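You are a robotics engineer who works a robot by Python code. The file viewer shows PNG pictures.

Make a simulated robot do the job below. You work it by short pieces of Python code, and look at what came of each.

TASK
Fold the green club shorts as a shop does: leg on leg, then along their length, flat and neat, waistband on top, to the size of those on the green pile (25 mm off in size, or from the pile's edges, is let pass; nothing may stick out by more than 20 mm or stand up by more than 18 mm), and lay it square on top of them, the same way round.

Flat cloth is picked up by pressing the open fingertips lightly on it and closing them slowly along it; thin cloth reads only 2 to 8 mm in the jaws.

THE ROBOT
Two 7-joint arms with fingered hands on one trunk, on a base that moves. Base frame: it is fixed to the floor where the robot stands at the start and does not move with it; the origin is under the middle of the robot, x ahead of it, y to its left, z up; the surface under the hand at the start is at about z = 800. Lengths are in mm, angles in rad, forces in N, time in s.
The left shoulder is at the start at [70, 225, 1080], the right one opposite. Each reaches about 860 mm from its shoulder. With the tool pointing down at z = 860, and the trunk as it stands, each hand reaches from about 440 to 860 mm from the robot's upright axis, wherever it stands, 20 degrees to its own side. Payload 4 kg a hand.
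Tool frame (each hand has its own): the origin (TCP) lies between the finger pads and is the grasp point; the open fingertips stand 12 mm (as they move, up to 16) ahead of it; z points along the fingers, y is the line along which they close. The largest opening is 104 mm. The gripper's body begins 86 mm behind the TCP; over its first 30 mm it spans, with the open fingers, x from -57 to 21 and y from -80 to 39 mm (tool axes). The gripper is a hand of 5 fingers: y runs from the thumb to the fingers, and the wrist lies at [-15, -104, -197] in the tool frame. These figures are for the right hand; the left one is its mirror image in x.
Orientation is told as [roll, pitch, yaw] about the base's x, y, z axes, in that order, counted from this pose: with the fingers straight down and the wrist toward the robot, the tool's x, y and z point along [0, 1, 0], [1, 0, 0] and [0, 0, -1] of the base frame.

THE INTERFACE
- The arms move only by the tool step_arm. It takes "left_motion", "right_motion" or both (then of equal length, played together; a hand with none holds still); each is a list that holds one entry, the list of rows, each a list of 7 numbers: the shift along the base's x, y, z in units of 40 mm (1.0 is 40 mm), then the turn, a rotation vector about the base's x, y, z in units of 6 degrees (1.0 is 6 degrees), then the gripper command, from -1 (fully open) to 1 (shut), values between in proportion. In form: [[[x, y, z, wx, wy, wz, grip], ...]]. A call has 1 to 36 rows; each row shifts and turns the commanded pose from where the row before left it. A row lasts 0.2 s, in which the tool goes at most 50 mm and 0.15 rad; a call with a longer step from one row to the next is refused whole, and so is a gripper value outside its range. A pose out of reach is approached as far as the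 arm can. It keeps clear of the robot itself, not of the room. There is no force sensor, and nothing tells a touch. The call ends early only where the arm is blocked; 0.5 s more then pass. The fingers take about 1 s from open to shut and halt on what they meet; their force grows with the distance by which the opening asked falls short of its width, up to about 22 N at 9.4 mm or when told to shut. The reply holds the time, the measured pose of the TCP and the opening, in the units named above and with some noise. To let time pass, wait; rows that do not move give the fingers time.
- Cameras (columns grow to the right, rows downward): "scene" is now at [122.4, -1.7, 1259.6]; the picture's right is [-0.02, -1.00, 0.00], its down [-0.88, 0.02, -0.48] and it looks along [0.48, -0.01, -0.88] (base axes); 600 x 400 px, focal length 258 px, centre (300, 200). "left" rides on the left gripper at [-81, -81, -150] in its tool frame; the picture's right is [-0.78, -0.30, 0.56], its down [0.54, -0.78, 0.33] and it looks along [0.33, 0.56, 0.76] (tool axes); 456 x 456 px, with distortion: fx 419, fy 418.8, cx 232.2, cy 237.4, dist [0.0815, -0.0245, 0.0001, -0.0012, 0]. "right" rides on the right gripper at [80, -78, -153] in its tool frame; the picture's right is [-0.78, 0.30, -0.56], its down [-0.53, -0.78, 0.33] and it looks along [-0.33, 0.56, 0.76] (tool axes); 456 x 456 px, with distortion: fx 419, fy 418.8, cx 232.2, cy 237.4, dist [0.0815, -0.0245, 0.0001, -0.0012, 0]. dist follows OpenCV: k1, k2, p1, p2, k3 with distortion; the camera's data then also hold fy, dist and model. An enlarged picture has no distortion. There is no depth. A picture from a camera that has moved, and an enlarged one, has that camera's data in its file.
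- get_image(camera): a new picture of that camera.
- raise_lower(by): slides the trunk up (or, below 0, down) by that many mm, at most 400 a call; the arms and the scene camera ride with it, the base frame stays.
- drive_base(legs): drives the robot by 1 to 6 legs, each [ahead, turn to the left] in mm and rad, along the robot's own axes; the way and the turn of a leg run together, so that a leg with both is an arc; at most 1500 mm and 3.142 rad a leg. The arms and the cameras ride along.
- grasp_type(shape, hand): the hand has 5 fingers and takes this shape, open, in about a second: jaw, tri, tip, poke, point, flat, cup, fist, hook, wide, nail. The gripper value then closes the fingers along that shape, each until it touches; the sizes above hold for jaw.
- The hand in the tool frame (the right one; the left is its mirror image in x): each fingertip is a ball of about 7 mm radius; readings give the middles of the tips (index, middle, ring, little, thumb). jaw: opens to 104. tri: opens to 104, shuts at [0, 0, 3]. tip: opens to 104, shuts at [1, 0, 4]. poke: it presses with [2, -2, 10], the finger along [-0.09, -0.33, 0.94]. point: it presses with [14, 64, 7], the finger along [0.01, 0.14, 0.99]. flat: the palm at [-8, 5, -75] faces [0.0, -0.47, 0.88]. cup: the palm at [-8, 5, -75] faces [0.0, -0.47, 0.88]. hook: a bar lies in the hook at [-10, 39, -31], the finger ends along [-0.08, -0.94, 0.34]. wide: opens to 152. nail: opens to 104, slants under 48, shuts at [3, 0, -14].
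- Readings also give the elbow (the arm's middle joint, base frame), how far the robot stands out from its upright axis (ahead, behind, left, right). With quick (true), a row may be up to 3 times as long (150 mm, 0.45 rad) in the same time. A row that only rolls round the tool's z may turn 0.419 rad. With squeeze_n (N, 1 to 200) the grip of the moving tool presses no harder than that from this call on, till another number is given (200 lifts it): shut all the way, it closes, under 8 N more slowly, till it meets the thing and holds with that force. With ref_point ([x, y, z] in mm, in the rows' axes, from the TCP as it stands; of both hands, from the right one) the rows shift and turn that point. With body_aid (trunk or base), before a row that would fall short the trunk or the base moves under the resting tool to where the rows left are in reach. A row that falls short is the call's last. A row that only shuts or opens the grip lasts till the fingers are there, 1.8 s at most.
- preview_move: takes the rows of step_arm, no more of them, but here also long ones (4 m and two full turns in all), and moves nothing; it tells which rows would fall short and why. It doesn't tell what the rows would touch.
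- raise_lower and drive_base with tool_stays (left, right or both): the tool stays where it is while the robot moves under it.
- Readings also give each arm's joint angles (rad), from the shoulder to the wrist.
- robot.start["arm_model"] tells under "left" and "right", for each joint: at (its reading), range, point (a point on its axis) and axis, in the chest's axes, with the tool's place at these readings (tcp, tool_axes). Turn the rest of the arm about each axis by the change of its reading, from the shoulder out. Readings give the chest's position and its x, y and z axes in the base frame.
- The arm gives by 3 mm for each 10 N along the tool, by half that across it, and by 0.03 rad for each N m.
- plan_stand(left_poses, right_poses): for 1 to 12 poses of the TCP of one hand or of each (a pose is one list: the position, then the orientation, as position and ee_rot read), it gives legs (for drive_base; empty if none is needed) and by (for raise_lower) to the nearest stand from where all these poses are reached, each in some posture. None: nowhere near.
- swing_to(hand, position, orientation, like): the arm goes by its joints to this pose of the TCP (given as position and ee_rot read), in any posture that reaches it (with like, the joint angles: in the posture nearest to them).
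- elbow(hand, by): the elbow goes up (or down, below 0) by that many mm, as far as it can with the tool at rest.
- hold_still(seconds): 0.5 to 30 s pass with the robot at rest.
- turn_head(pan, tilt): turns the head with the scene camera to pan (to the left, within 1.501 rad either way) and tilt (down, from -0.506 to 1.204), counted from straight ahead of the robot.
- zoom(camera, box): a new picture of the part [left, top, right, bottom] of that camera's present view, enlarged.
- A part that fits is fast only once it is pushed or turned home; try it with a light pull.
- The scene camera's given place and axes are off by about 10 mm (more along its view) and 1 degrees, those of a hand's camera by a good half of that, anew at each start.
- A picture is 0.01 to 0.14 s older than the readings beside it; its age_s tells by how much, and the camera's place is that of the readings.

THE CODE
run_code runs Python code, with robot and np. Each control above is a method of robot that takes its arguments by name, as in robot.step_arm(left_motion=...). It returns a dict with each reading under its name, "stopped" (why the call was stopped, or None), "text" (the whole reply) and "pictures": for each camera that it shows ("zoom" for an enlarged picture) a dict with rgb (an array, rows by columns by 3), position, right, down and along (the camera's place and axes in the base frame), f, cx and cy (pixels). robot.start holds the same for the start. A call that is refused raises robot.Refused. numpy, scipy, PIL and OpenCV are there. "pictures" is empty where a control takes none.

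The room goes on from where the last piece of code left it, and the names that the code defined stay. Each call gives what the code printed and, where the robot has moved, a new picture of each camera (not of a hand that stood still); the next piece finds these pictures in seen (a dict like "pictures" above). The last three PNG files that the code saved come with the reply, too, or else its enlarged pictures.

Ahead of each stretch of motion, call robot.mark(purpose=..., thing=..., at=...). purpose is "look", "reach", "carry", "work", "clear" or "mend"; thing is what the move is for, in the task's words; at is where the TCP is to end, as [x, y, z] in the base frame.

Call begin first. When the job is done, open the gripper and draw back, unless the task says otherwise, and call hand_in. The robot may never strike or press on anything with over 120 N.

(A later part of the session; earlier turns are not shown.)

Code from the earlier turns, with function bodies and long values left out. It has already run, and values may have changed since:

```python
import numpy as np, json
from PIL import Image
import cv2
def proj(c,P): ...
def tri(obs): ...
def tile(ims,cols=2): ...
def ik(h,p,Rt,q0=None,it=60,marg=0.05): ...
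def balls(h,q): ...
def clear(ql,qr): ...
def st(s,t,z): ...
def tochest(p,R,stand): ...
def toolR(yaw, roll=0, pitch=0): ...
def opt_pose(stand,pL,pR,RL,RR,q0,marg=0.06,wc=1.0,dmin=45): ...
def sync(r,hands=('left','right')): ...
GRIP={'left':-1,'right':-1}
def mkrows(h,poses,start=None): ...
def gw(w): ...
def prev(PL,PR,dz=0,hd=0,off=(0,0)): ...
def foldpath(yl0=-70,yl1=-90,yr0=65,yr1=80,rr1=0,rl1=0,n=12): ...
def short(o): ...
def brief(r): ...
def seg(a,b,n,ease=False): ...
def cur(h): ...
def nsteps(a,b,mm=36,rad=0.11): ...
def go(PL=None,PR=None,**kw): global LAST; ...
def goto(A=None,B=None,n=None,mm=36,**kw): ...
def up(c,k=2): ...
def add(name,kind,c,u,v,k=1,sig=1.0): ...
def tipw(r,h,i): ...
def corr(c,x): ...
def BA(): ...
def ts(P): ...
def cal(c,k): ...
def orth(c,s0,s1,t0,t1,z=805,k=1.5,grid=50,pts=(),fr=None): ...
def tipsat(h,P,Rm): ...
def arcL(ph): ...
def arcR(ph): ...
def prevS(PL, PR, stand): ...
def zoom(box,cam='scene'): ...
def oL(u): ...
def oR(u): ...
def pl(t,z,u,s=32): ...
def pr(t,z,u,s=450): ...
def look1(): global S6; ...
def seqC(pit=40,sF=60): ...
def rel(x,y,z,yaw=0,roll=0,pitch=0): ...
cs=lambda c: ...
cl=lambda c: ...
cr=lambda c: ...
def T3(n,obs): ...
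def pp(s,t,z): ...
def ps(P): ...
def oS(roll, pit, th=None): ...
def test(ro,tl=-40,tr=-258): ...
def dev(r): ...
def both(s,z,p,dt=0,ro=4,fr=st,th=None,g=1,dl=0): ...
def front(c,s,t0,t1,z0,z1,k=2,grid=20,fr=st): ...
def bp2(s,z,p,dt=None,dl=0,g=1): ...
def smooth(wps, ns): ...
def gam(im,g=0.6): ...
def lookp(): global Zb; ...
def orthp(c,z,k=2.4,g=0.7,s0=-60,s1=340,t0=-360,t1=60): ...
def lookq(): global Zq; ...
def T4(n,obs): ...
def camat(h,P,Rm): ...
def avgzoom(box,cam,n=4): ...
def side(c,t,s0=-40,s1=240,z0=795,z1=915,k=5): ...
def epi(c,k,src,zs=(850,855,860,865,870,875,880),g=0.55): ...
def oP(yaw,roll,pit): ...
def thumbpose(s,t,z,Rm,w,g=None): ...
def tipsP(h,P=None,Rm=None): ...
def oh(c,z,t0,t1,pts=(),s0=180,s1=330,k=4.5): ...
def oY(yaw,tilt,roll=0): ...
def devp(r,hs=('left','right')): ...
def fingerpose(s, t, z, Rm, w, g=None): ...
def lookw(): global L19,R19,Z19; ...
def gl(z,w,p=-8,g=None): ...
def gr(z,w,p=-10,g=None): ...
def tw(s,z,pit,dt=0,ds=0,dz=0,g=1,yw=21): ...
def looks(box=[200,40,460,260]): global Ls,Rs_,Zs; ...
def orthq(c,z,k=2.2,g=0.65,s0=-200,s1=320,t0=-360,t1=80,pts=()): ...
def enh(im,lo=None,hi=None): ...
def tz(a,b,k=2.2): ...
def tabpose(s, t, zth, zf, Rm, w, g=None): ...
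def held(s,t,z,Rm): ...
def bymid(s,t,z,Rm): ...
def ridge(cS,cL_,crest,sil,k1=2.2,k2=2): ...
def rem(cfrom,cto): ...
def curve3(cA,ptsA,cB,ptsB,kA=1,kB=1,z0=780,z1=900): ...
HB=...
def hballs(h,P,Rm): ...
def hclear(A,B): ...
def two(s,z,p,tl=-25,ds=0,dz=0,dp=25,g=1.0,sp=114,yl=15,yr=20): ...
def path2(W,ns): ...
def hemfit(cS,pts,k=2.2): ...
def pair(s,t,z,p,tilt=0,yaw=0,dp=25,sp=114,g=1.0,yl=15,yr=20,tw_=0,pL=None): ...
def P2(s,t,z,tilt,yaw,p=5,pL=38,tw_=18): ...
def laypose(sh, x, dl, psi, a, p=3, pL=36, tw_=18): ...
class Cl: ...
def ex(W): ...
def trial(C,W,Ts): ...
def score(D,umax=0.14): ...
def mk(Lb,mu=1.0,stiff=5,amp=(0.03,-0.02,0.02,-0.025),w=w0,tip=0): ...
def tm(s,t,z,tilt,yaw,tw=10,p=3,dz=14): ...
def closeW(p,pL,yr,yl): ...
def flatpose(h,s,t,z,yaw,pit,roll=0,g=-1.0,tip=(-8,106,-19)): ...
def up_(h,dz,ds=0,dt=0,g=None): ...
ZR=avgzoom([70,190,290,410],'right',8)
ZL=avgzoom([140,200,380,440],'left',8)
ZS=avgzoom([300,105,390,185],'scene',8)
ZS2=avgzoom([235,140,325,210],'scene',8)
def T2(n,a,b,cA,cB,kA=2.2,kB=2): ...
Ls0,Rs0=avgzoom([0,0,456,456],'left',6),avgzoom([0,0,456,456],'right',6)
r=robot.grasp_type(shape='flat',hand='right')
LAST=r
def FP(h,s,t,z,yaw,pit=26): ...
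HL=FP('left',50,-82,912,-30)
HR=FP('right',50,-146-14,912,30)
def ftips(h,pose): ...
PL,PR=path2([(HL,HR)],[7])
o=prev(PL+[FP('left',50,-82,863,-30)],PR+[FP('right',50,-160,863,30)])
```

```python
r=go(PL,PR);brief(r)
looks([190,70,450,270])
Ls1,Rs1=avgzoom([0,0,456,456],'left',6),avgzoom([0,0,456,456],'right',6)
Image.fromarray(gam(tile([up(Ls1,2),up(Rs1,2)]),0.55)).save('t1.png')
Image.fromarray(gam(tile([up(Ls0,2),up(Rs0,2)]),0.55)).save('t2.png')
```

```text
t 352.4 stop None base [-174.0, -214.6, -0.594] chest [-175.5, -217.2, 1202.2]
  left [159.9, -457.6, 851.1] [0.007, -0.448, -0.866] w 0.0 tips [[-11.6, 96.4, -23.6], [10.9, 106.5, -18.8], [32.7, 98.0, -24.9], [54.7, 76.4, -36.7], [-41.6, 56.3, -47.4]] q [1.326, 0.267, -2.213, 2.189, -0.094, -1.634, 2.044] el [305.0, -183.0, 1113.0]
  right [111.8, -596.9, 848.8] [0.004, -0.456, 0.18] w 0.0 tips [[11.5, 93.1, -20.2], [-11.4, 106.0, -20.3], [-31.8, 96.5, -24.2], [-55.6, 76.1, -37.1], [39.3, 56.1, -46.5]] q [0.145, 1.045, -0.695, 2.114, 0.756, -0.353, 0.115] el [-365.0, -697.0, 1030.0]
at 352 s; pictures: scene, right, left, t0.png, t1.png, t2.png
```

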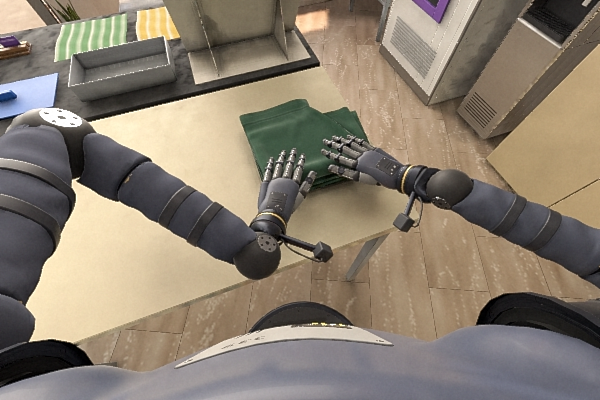

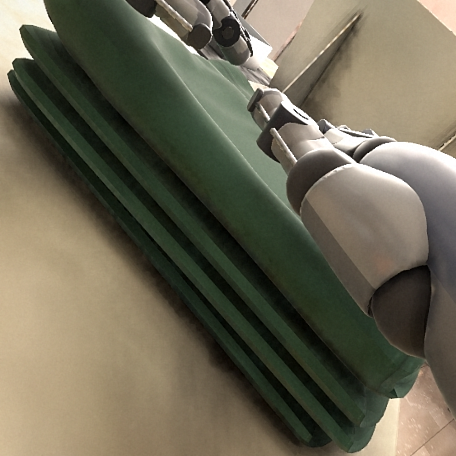

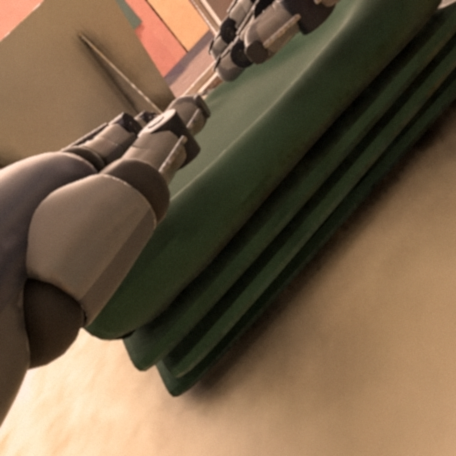

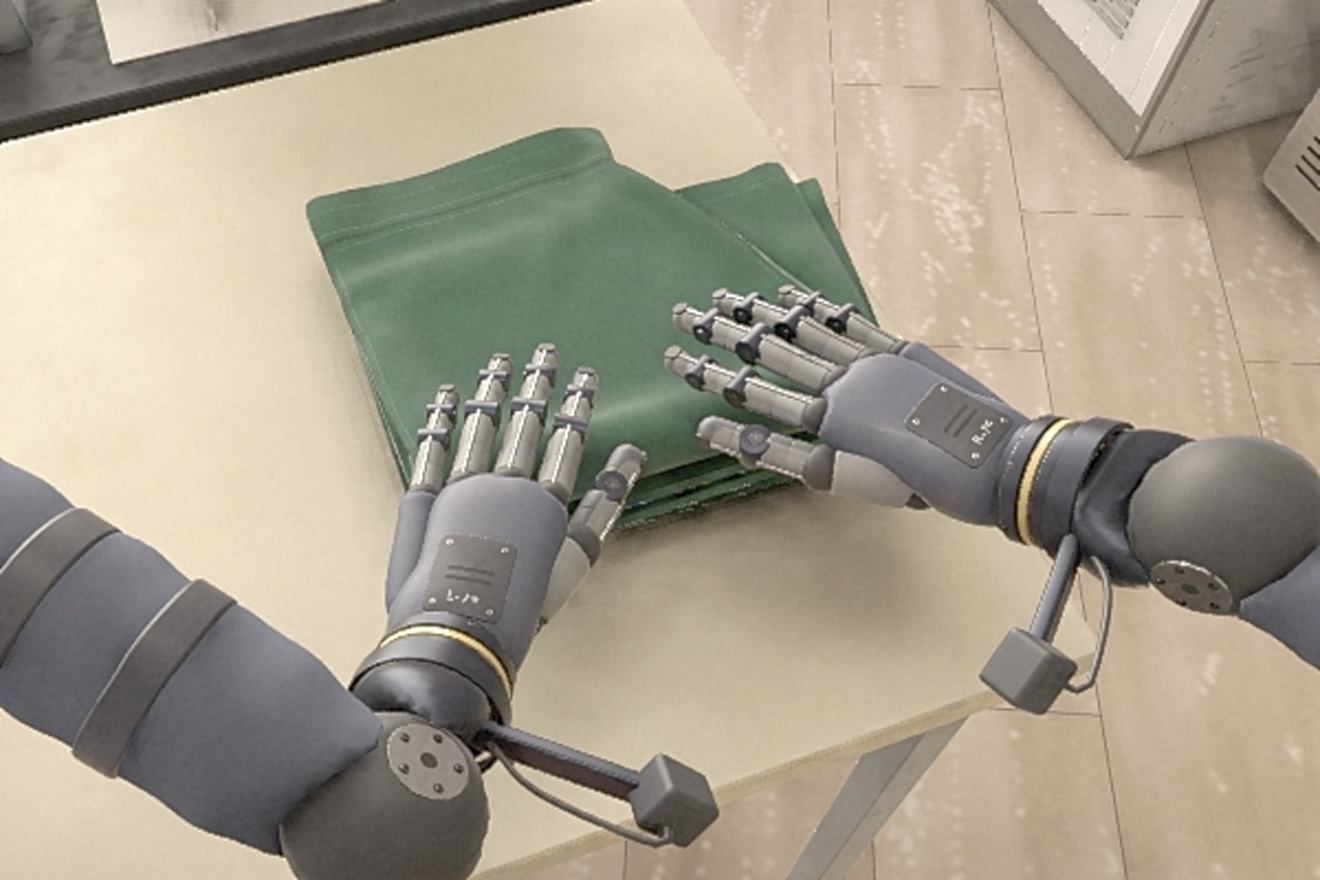

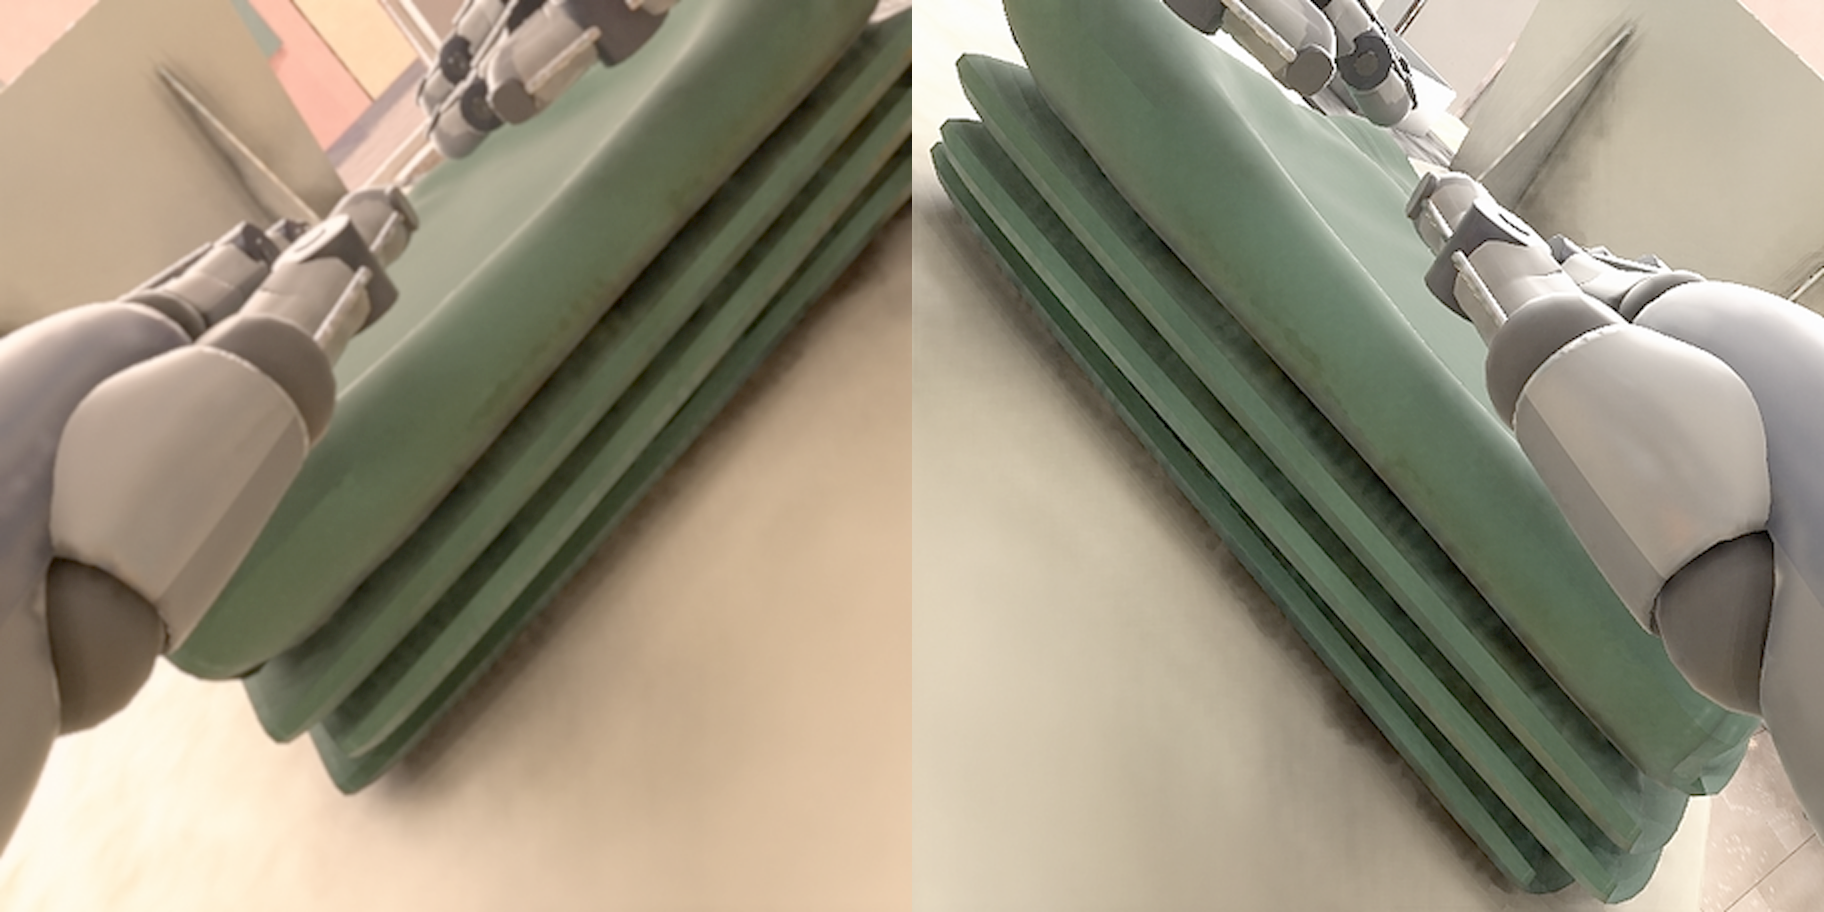

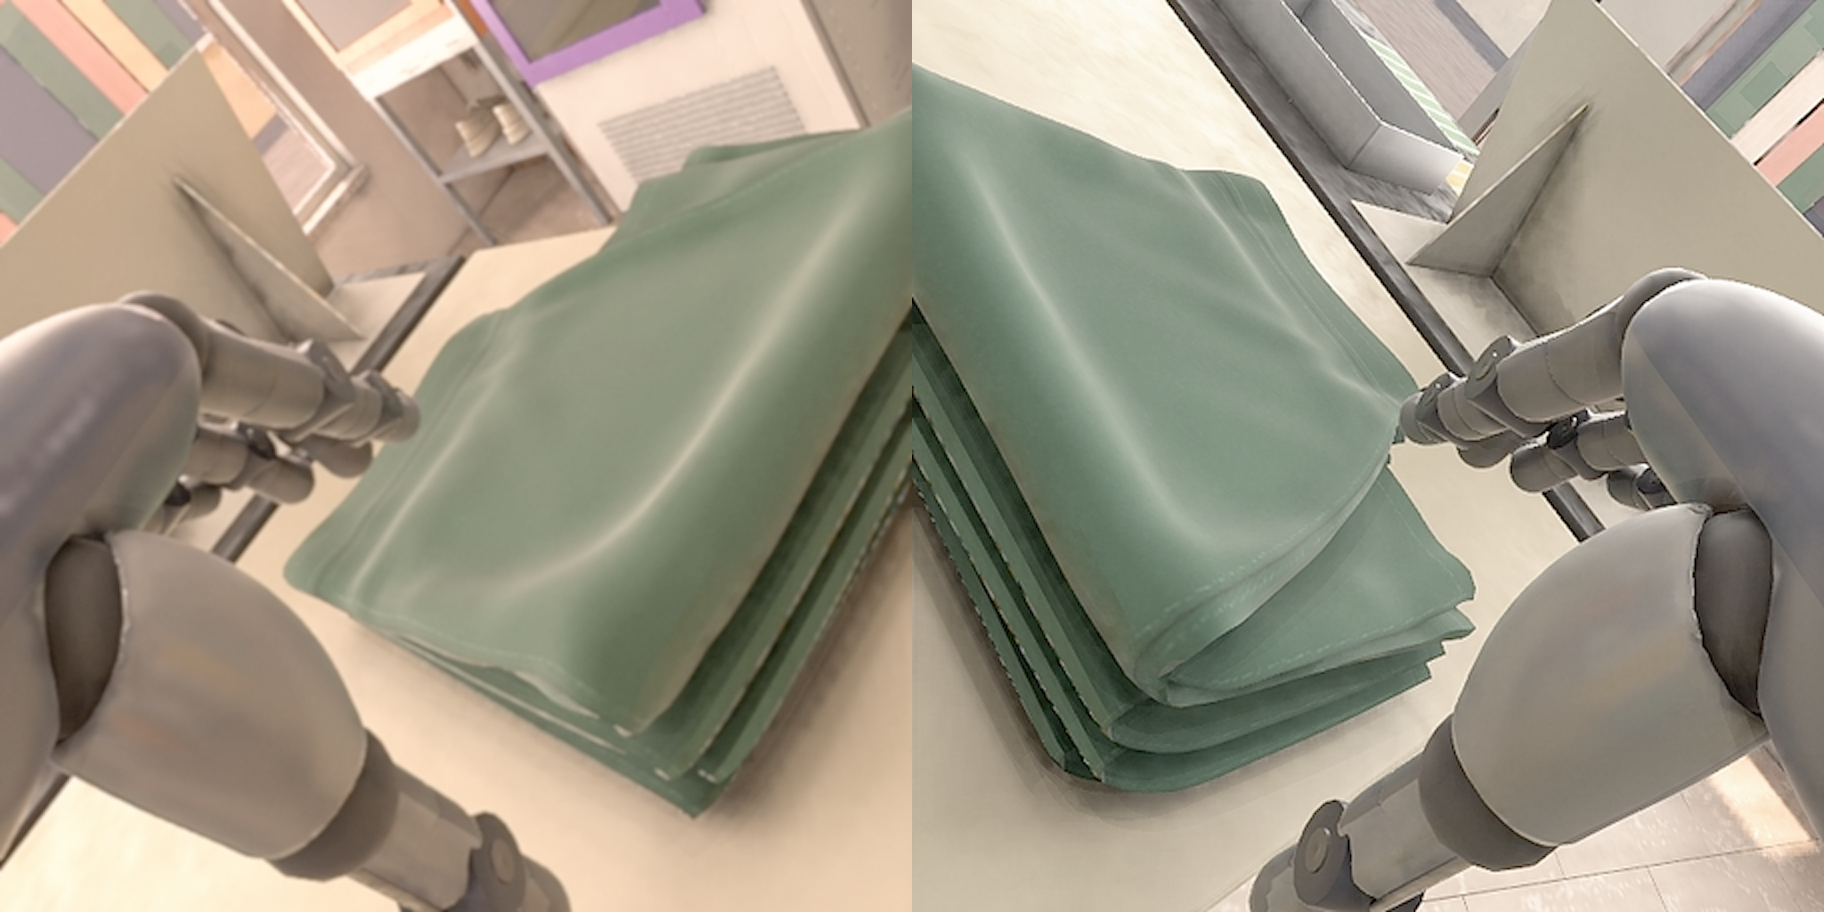

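```python
def front(c,s,t0=-330,t1=30,z0=790,z1=915,k=3.6,g=0.55):
    zz=np.arange(z1,z0,-1/k);tt=np.arange(t1,t0,-1/k);Z_,T_=np.meshgrid(zz,tt,indexing='ij')
    o=pp(s,0,0);e=pp(s,1,0)-o
    uv=proj(c,o+T_.reshape(-1,1)*e+Z_.reshape(-1,1)*[0,0,1]).reshape(Z_.shape+(2,)).astype(np.float32)-0.5
    im=gam(cv2.remap(np.ascontiguousarray(c['rgb']),uv[...,0],uv[...,1],cv2.INTER_CUBIC),g)
    for x in range(800,z1,10):
        r_=int((z1-x)*k);im[r_:r_+1]=im[r_:r_+1]*0.8+np.array([255,0,0])*0.2;cv2.putText(im,str(x),(2,r_-2),0,0.45,(0,0,255),1)
    for y in range(-320,t1,20):
        r_=int((t1-y)*k);im[:,r_:r_+1]=im[:,r_:r_+1]*0.85+np.array([255,0,0])*0.15;cv2.putText(im,str(y),(r_+2,12),0,0.4,(0,0,255),1)
    return im
Image.fromarray(np.vstack([front(Ls1,0),front(Rs1,0)])).save('t0.png')
T2('pile top nearR',(1635-912,838),(1110-912,728),Rs1,Rs0,2,2);T2('pile 2 nearR',(1612-912,893),(1102-912,776),Rs1,Rs0,2,2);T2('pile3 nearR',(1530-912,882),(1063-912,765),Rs1,Rs0,2,2)
T2('pile3 nearL',(348,793),(697,818),Ls1,Ls0,2,2);T2('pile top nearL',(277,742),(665,778),Ls1,Ls0,2,2)
for c in(Ls1,Rs1):print(np.round(ps(np.array(c['position']))))
```

```text
pile top nearR [  -1. -271.  846.] [[-0.0, 0.8], [0.2, -0.5]]
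pile 2 nearR [  -0. -281.  829.] [[-0.1, 1.4], [0.4, -1.0]]
pile3 nearR [   1. -269.  812.] [[-0.1, 1.4], [0.4, -1.0]]
pile3 nearL [  9.   6. 814.] [[0.0, -0.3], [0.0, 0.3]]
pile top nearL [  5.   4. 844.] [[0.1, -1.0], [0.1, 0.8]]
[-195.  -51.  954.]
[-188. -192.  952.]
at 352 s; pictures: t0.png
```

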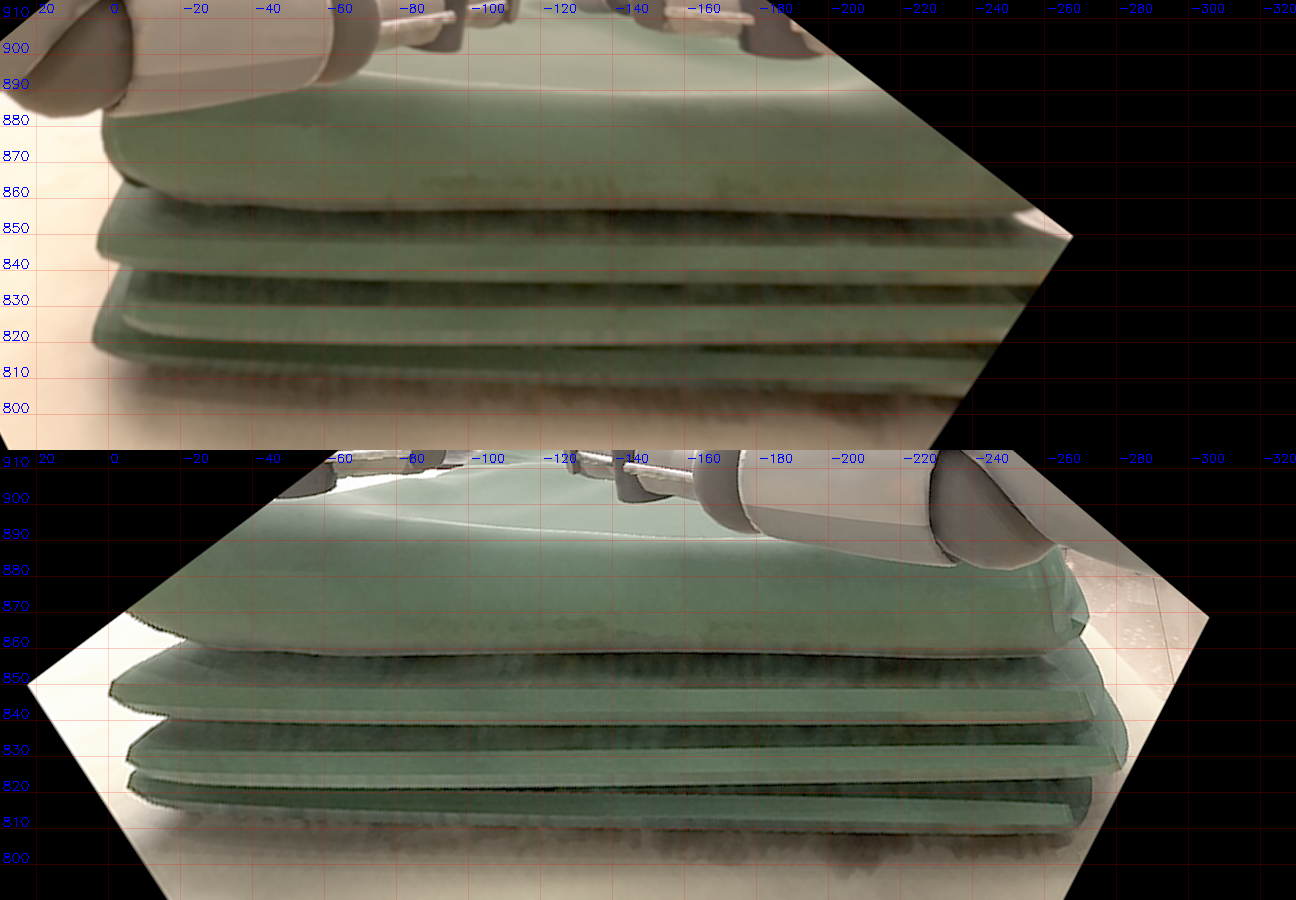

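```python
DL=FP('left',48,-82,862,-30);DR=FP('right',48,-160,863,30)
robot.mark(purpose='work',thing='fold of the green club shorts',at=[float(x) for x in DR[0]])
PL,PR=path2([(FP('left',49,-82,880,-30),FP('right',49,-160,880,30)),(DL,DR),(DL,DR)],[3,4,3])
r=go(PL,PR);brief(r);print(np.round(tipsP('left')).tolist(),np.round(tipsP('right')).tolist())
looks([190,70,450,270])
Lp,Rp=avgzoom([0,0,456,456],'left',3),avgzoom([0,0,456,456],'right',3)
Image.fromarray(np.vstack([front(Lp,0),front(Rp,0)])).save('t2.png')
```

```text
t 354.9 stop None base [-174.0, -214.6, -0.594] chest [-175.7, -216.9, 1202.3]
  left [158.3, -456.5, 801.3] [0.007, -0.452, -0.867] w 0.0 tips [[-12.1, 96.0, -25.2], [9.9, 105.3, -20.1], [32.6, 95.9, -24.2], [55.1, 74.9, -36.4], [-41.6, 56.3, -47.4]] q [1.169, 0.29, -2.211, 2.061, -0.234, -1.576, 2.018] el [293.0, -166.1, 1066.0]
  right [110.5, -595.9, 800.9] [0.004, -0.457, 0.18] w 0.0 tips [[12.4, 97.6, -27.1], [-11.4, 106.0, -20.3], [-32.5, 97.4, -23.9], [-55.6, 76.1, -37.1], [39.3, 56.1, -46.5]] q [0.129, 0.993, -0.77, 1.993, 0.738, -0.244, 0.049] el [-361.0, -687.0, 1014.0]
[[25.0, -96.0, 866.0], [46.0, -82.0, 865.0], [48.0, -57.0, 865.0], [38.0, -25.0, 867.0], [-29.0, -98.0, 868.0]] [[27.0, -146.0, 868.0], [48.0, -162.0, 866.0], [51.0, -184.0, 865.0], [41.0, -217.0, 868.0], [-26.0, -146.0, 868.0]]
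at 355 s; pictures: scene, right, left, t0.png, t1.png, t2.png
```

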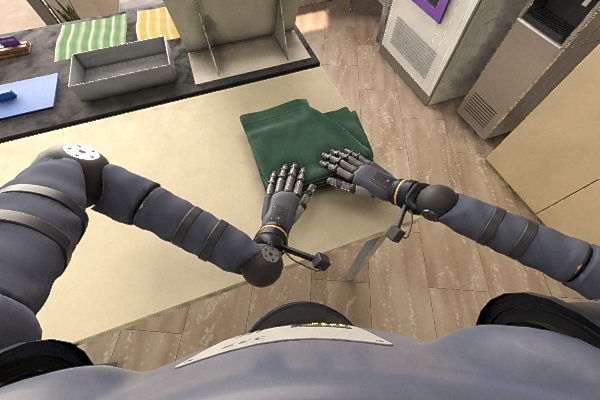

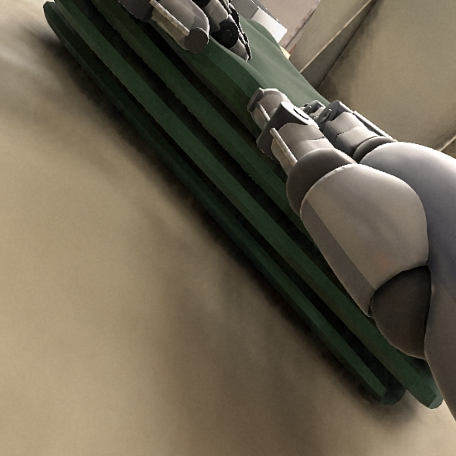

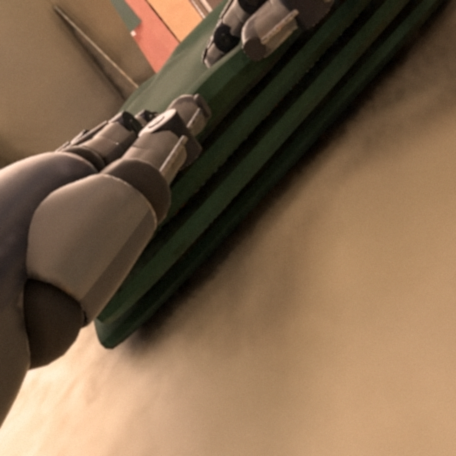

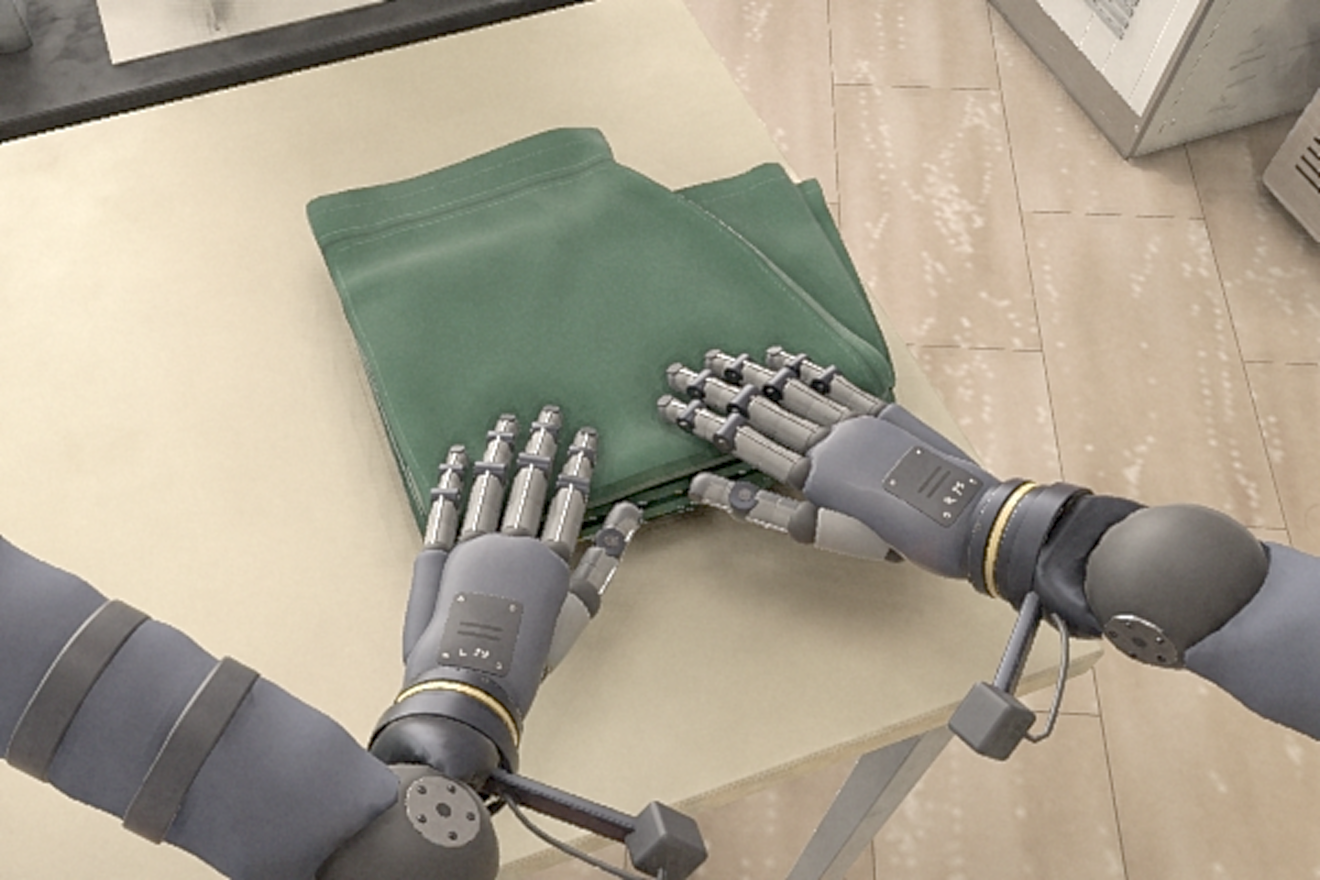

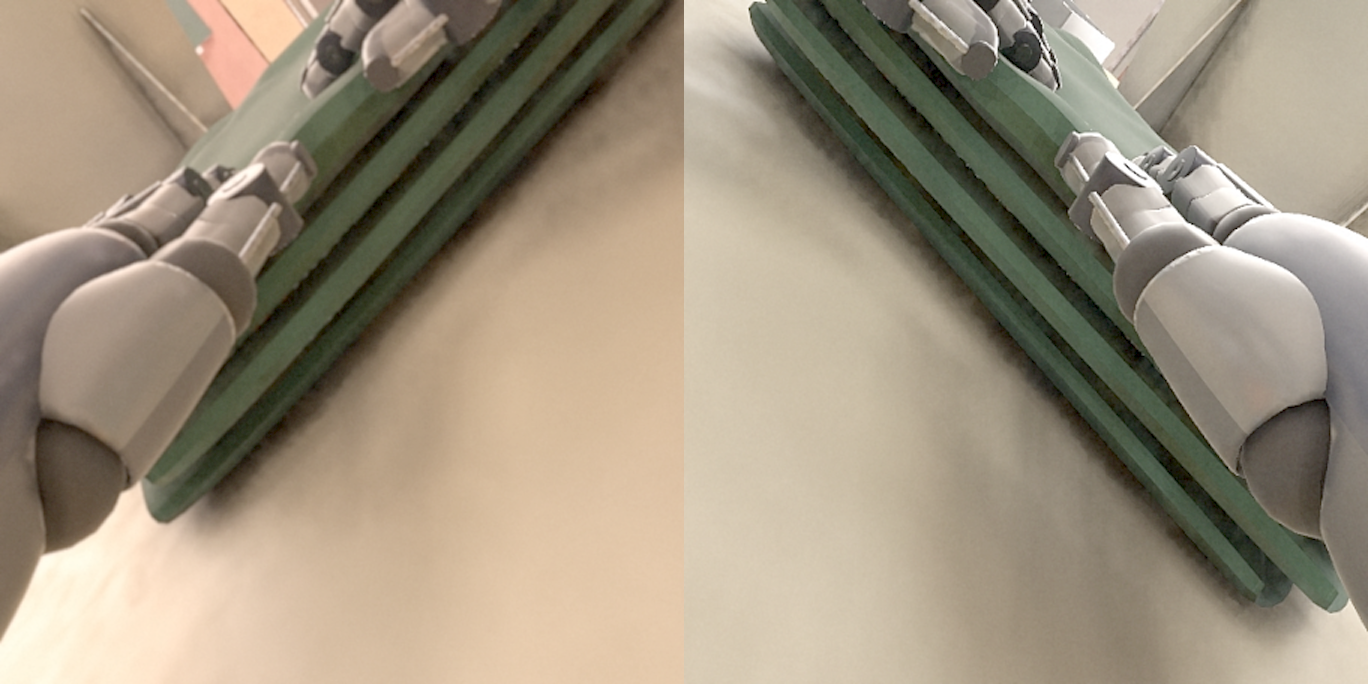

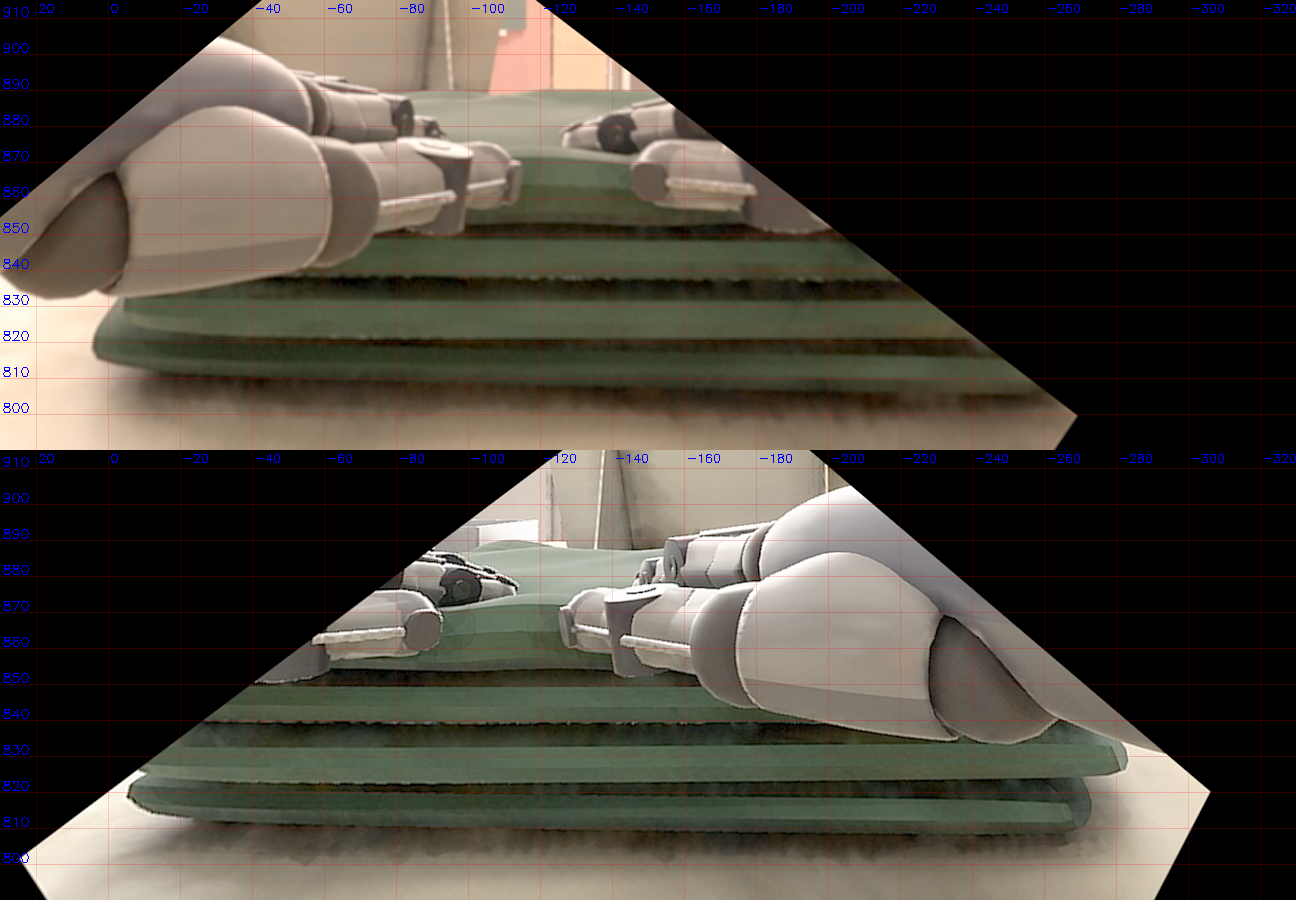

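```python
HL2=FP('left',48,-135,912,-30);HR2=FP('right',48,-212,912,30)
PL,PR=path2([(FP('left',48,-84,893,-30),FP('right',48,-162,893,30)),(HL2,HR2)],[3,4])
o=prev(PL+[FP('left',48,-135,862,-30)],PR+[FP('right',48,-212,863,30)]);print(short(o))
if 'every row' in o['text']:
    r=go(PL,PR);brief(r)
    looks([190,70,450,270])
    Ls2,Rs2=avgzoom([0,0,456,456],'left',4),avgzoom([0,0,456,456],'right',4)
    Image.fromarray(np.vstack([front(Ls2,0),front(Rs2,0)])).save('t2.png')
```

```text
every row is in reach
t 356.9 stop None base [-174.0, -214.6, -0.594] chest [-175.6, -217.1, 1201.2]
  left [140.5, -506.8, 850.7] [0.009, -0.45, -0.866] w 0.0 tips [[-12.1, 96.0, -25.2], [9.5, 106.5, -20.2], [33.1, 97.6, -23.9], [55.1, 74.9, -36.4], [-41.6, 56.3, -47.4]] q [1.183, 0.201, -2.021, 2.056, -0.094, -1.618, 1.866] el [283.0, -197.0, 1070.0]
  right [93.2, -645.3, 850.1] [0.004, -0.457, 0.18] w 96.0 tips [[11.9, 96.5, -24.3], [-10.6, 105.9, -18.8], [-32.5, 97.4, -23.9], [-55.6, 76.1, -37.1], [39.3, 56.1, -46.5]] q [0.347, 1.241, -0.932, 2.037, 1.065, -0.143, -0.052] el [-371.0, -726.9, 1090.0]
at 357 s; pictures: scene, right, left, t0.png, t1.png, t2.png
```

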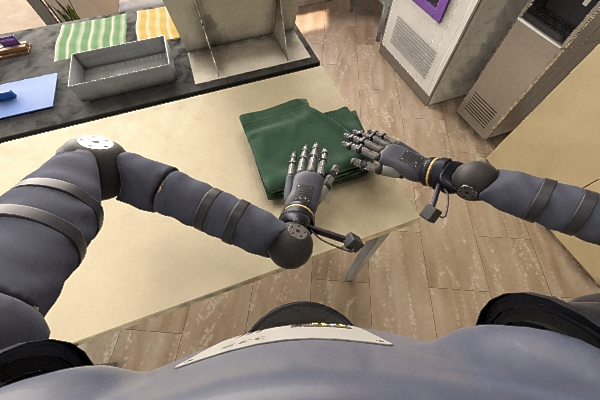

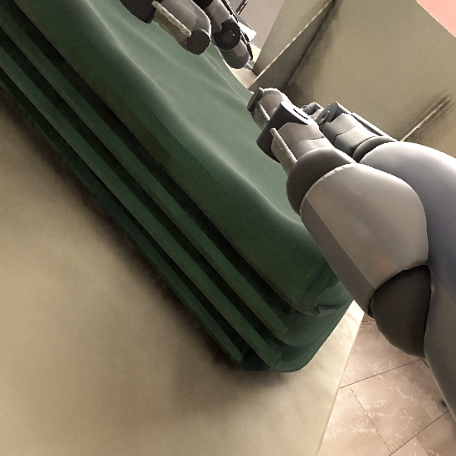

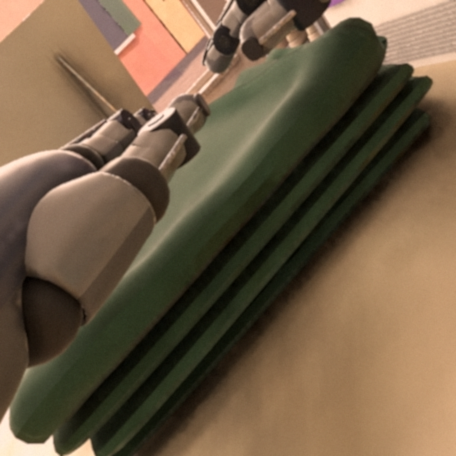

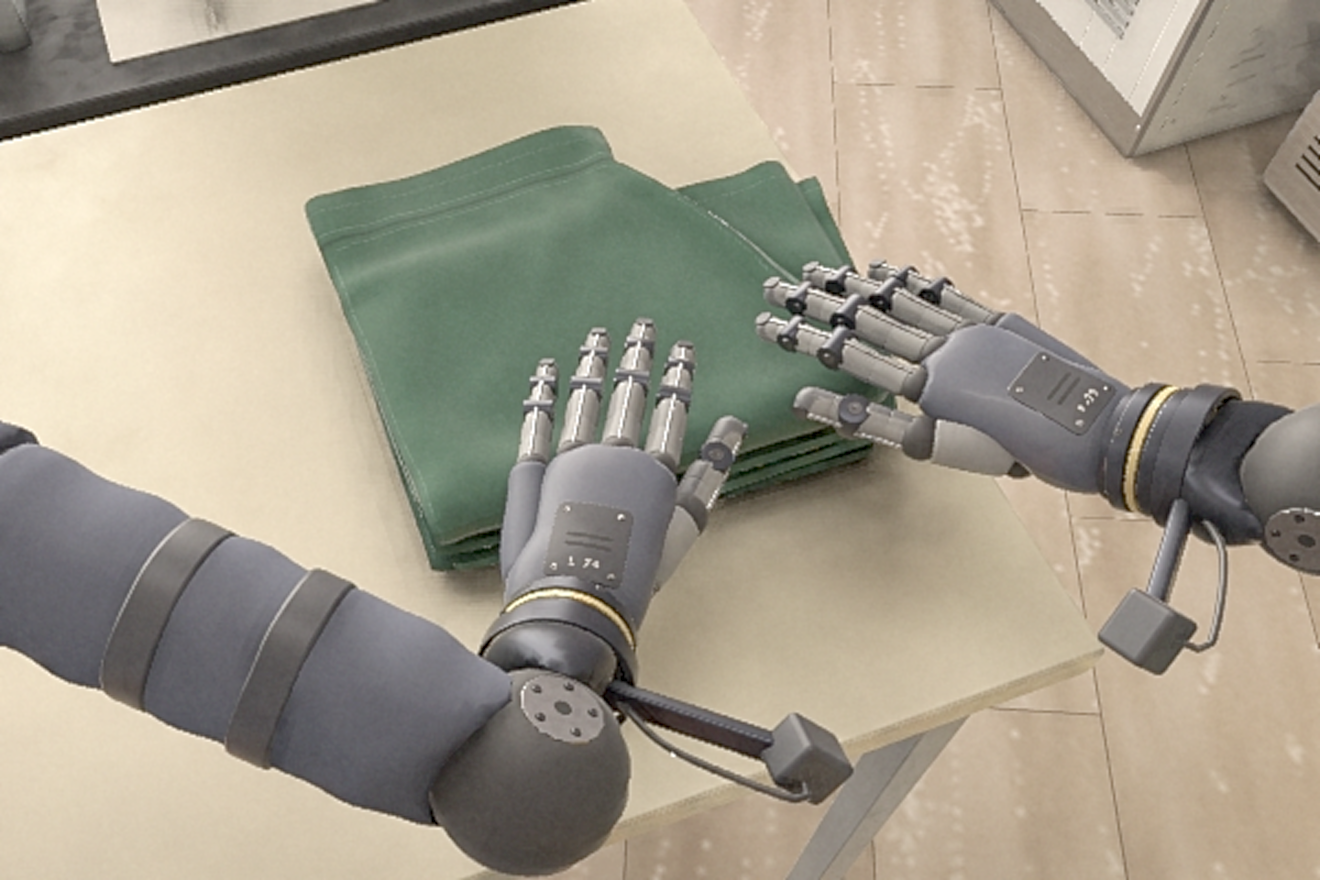

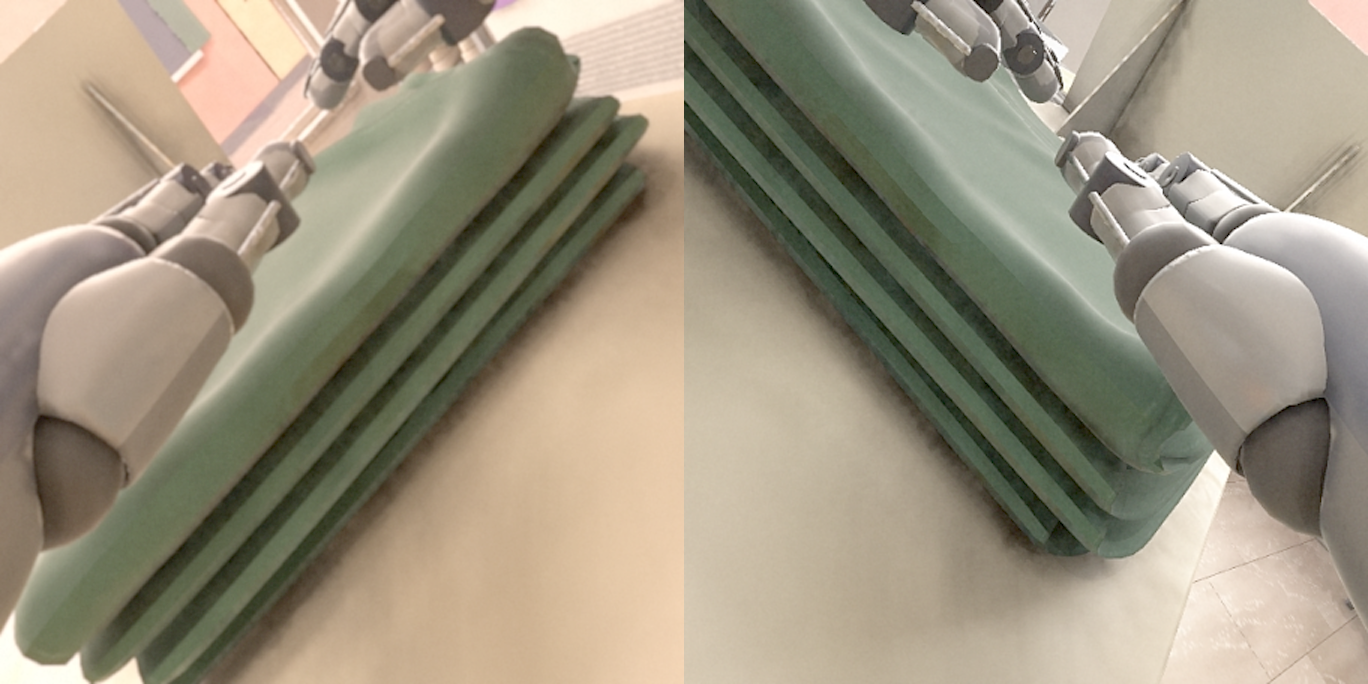

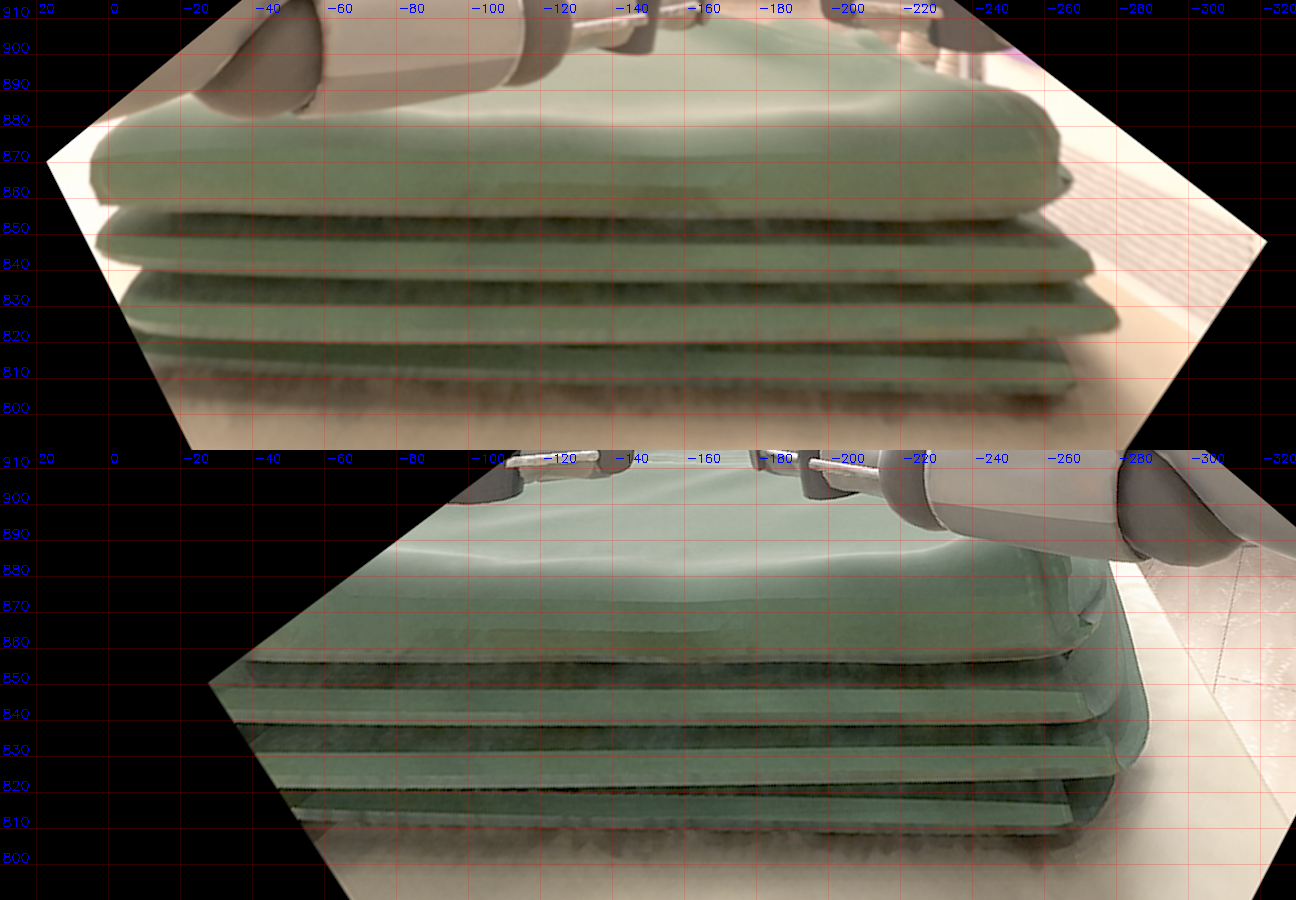

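```python
DL=FP('left',48,-135,860,-30,27.5);DR=FP('right',48,-212,860,30,27.5)
PL,PR=path2([(FP('left',48,-135,880,-30,27),FP('right',48,-212,880,30,27)),(DL,DR),(DL,DR)],[3,4,4])
o=prev(PL,PR);print(short(o))
if 'every row' in o['text']:
    robot.mark(purpose='work',thing='fold of the green club shorts',at=[float(x) for x in DR[0]])
    r=go(PL,PR);brief(r);print(np.round(tipsP('left')).tolist(),np.round(tipsP('right')).tolist())
    looks([190,70,450,270])
    Lp2,Rp2=avgzoom([0,0,456,456],'left',3),avgzoom([0,0,456,456],'right',3)
    Image.fromarray(np.vstack([front(Lp2,0),front(Rp2,0)])).save('t2.png')
```

```text
every row is in reach
t 359.6 stop None base [-174.0, -214.6, -0.594] chest [-176.0, -216.6, 1201.8]
  left [140.7, -507.8, 797.7] [0.005, -0.485, -0.866] w 0.0 tips [[-11.6, 96.8, -24.3], [11.2, 105.0, -20.2], [33.2, 98.0, -24.9], [54.6, 75.2, -37.4], [-41.6, 56.3, -47.4]] q [0.997, 0.227, -2.009, 1.913, -0.302, -1.529, 1.84] el [263.0, -173.0, 1018.0]
  right [94.4, -644.7, 796.9] [0.0, -0.489, 0.182] w 96.0 tips [[11.9, 96.5, -25.2], [-10.7, 105.6, -19.9], [-32.9, 98.2, -24.0], [-55.6, 76.1, -37.1], [39.3, 56.1, -46.5]] q [0.436, 1.175, -1.161, 1.89, 1.084, 0.038, -0.133] el [-353.0, -727.0, 1075.0]
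[[25.0, -149.0, 864.0], [45.0, -134.0, 865.0], [48.0, -110.0, 866.0], [37.0, -79.0, 866.0], [-30.0, -151.0, 866.0]] [[27.0, -199.0, 864.0], [47.0, -213.0, 864.0], [51.0, -237.0, 864.0], [40.0, -269.0, 865.0], [-27.0, -198.0, 864.0]]
at 360 s; pictures: scene, right, left, t0.png, t1.png, t2.png
```

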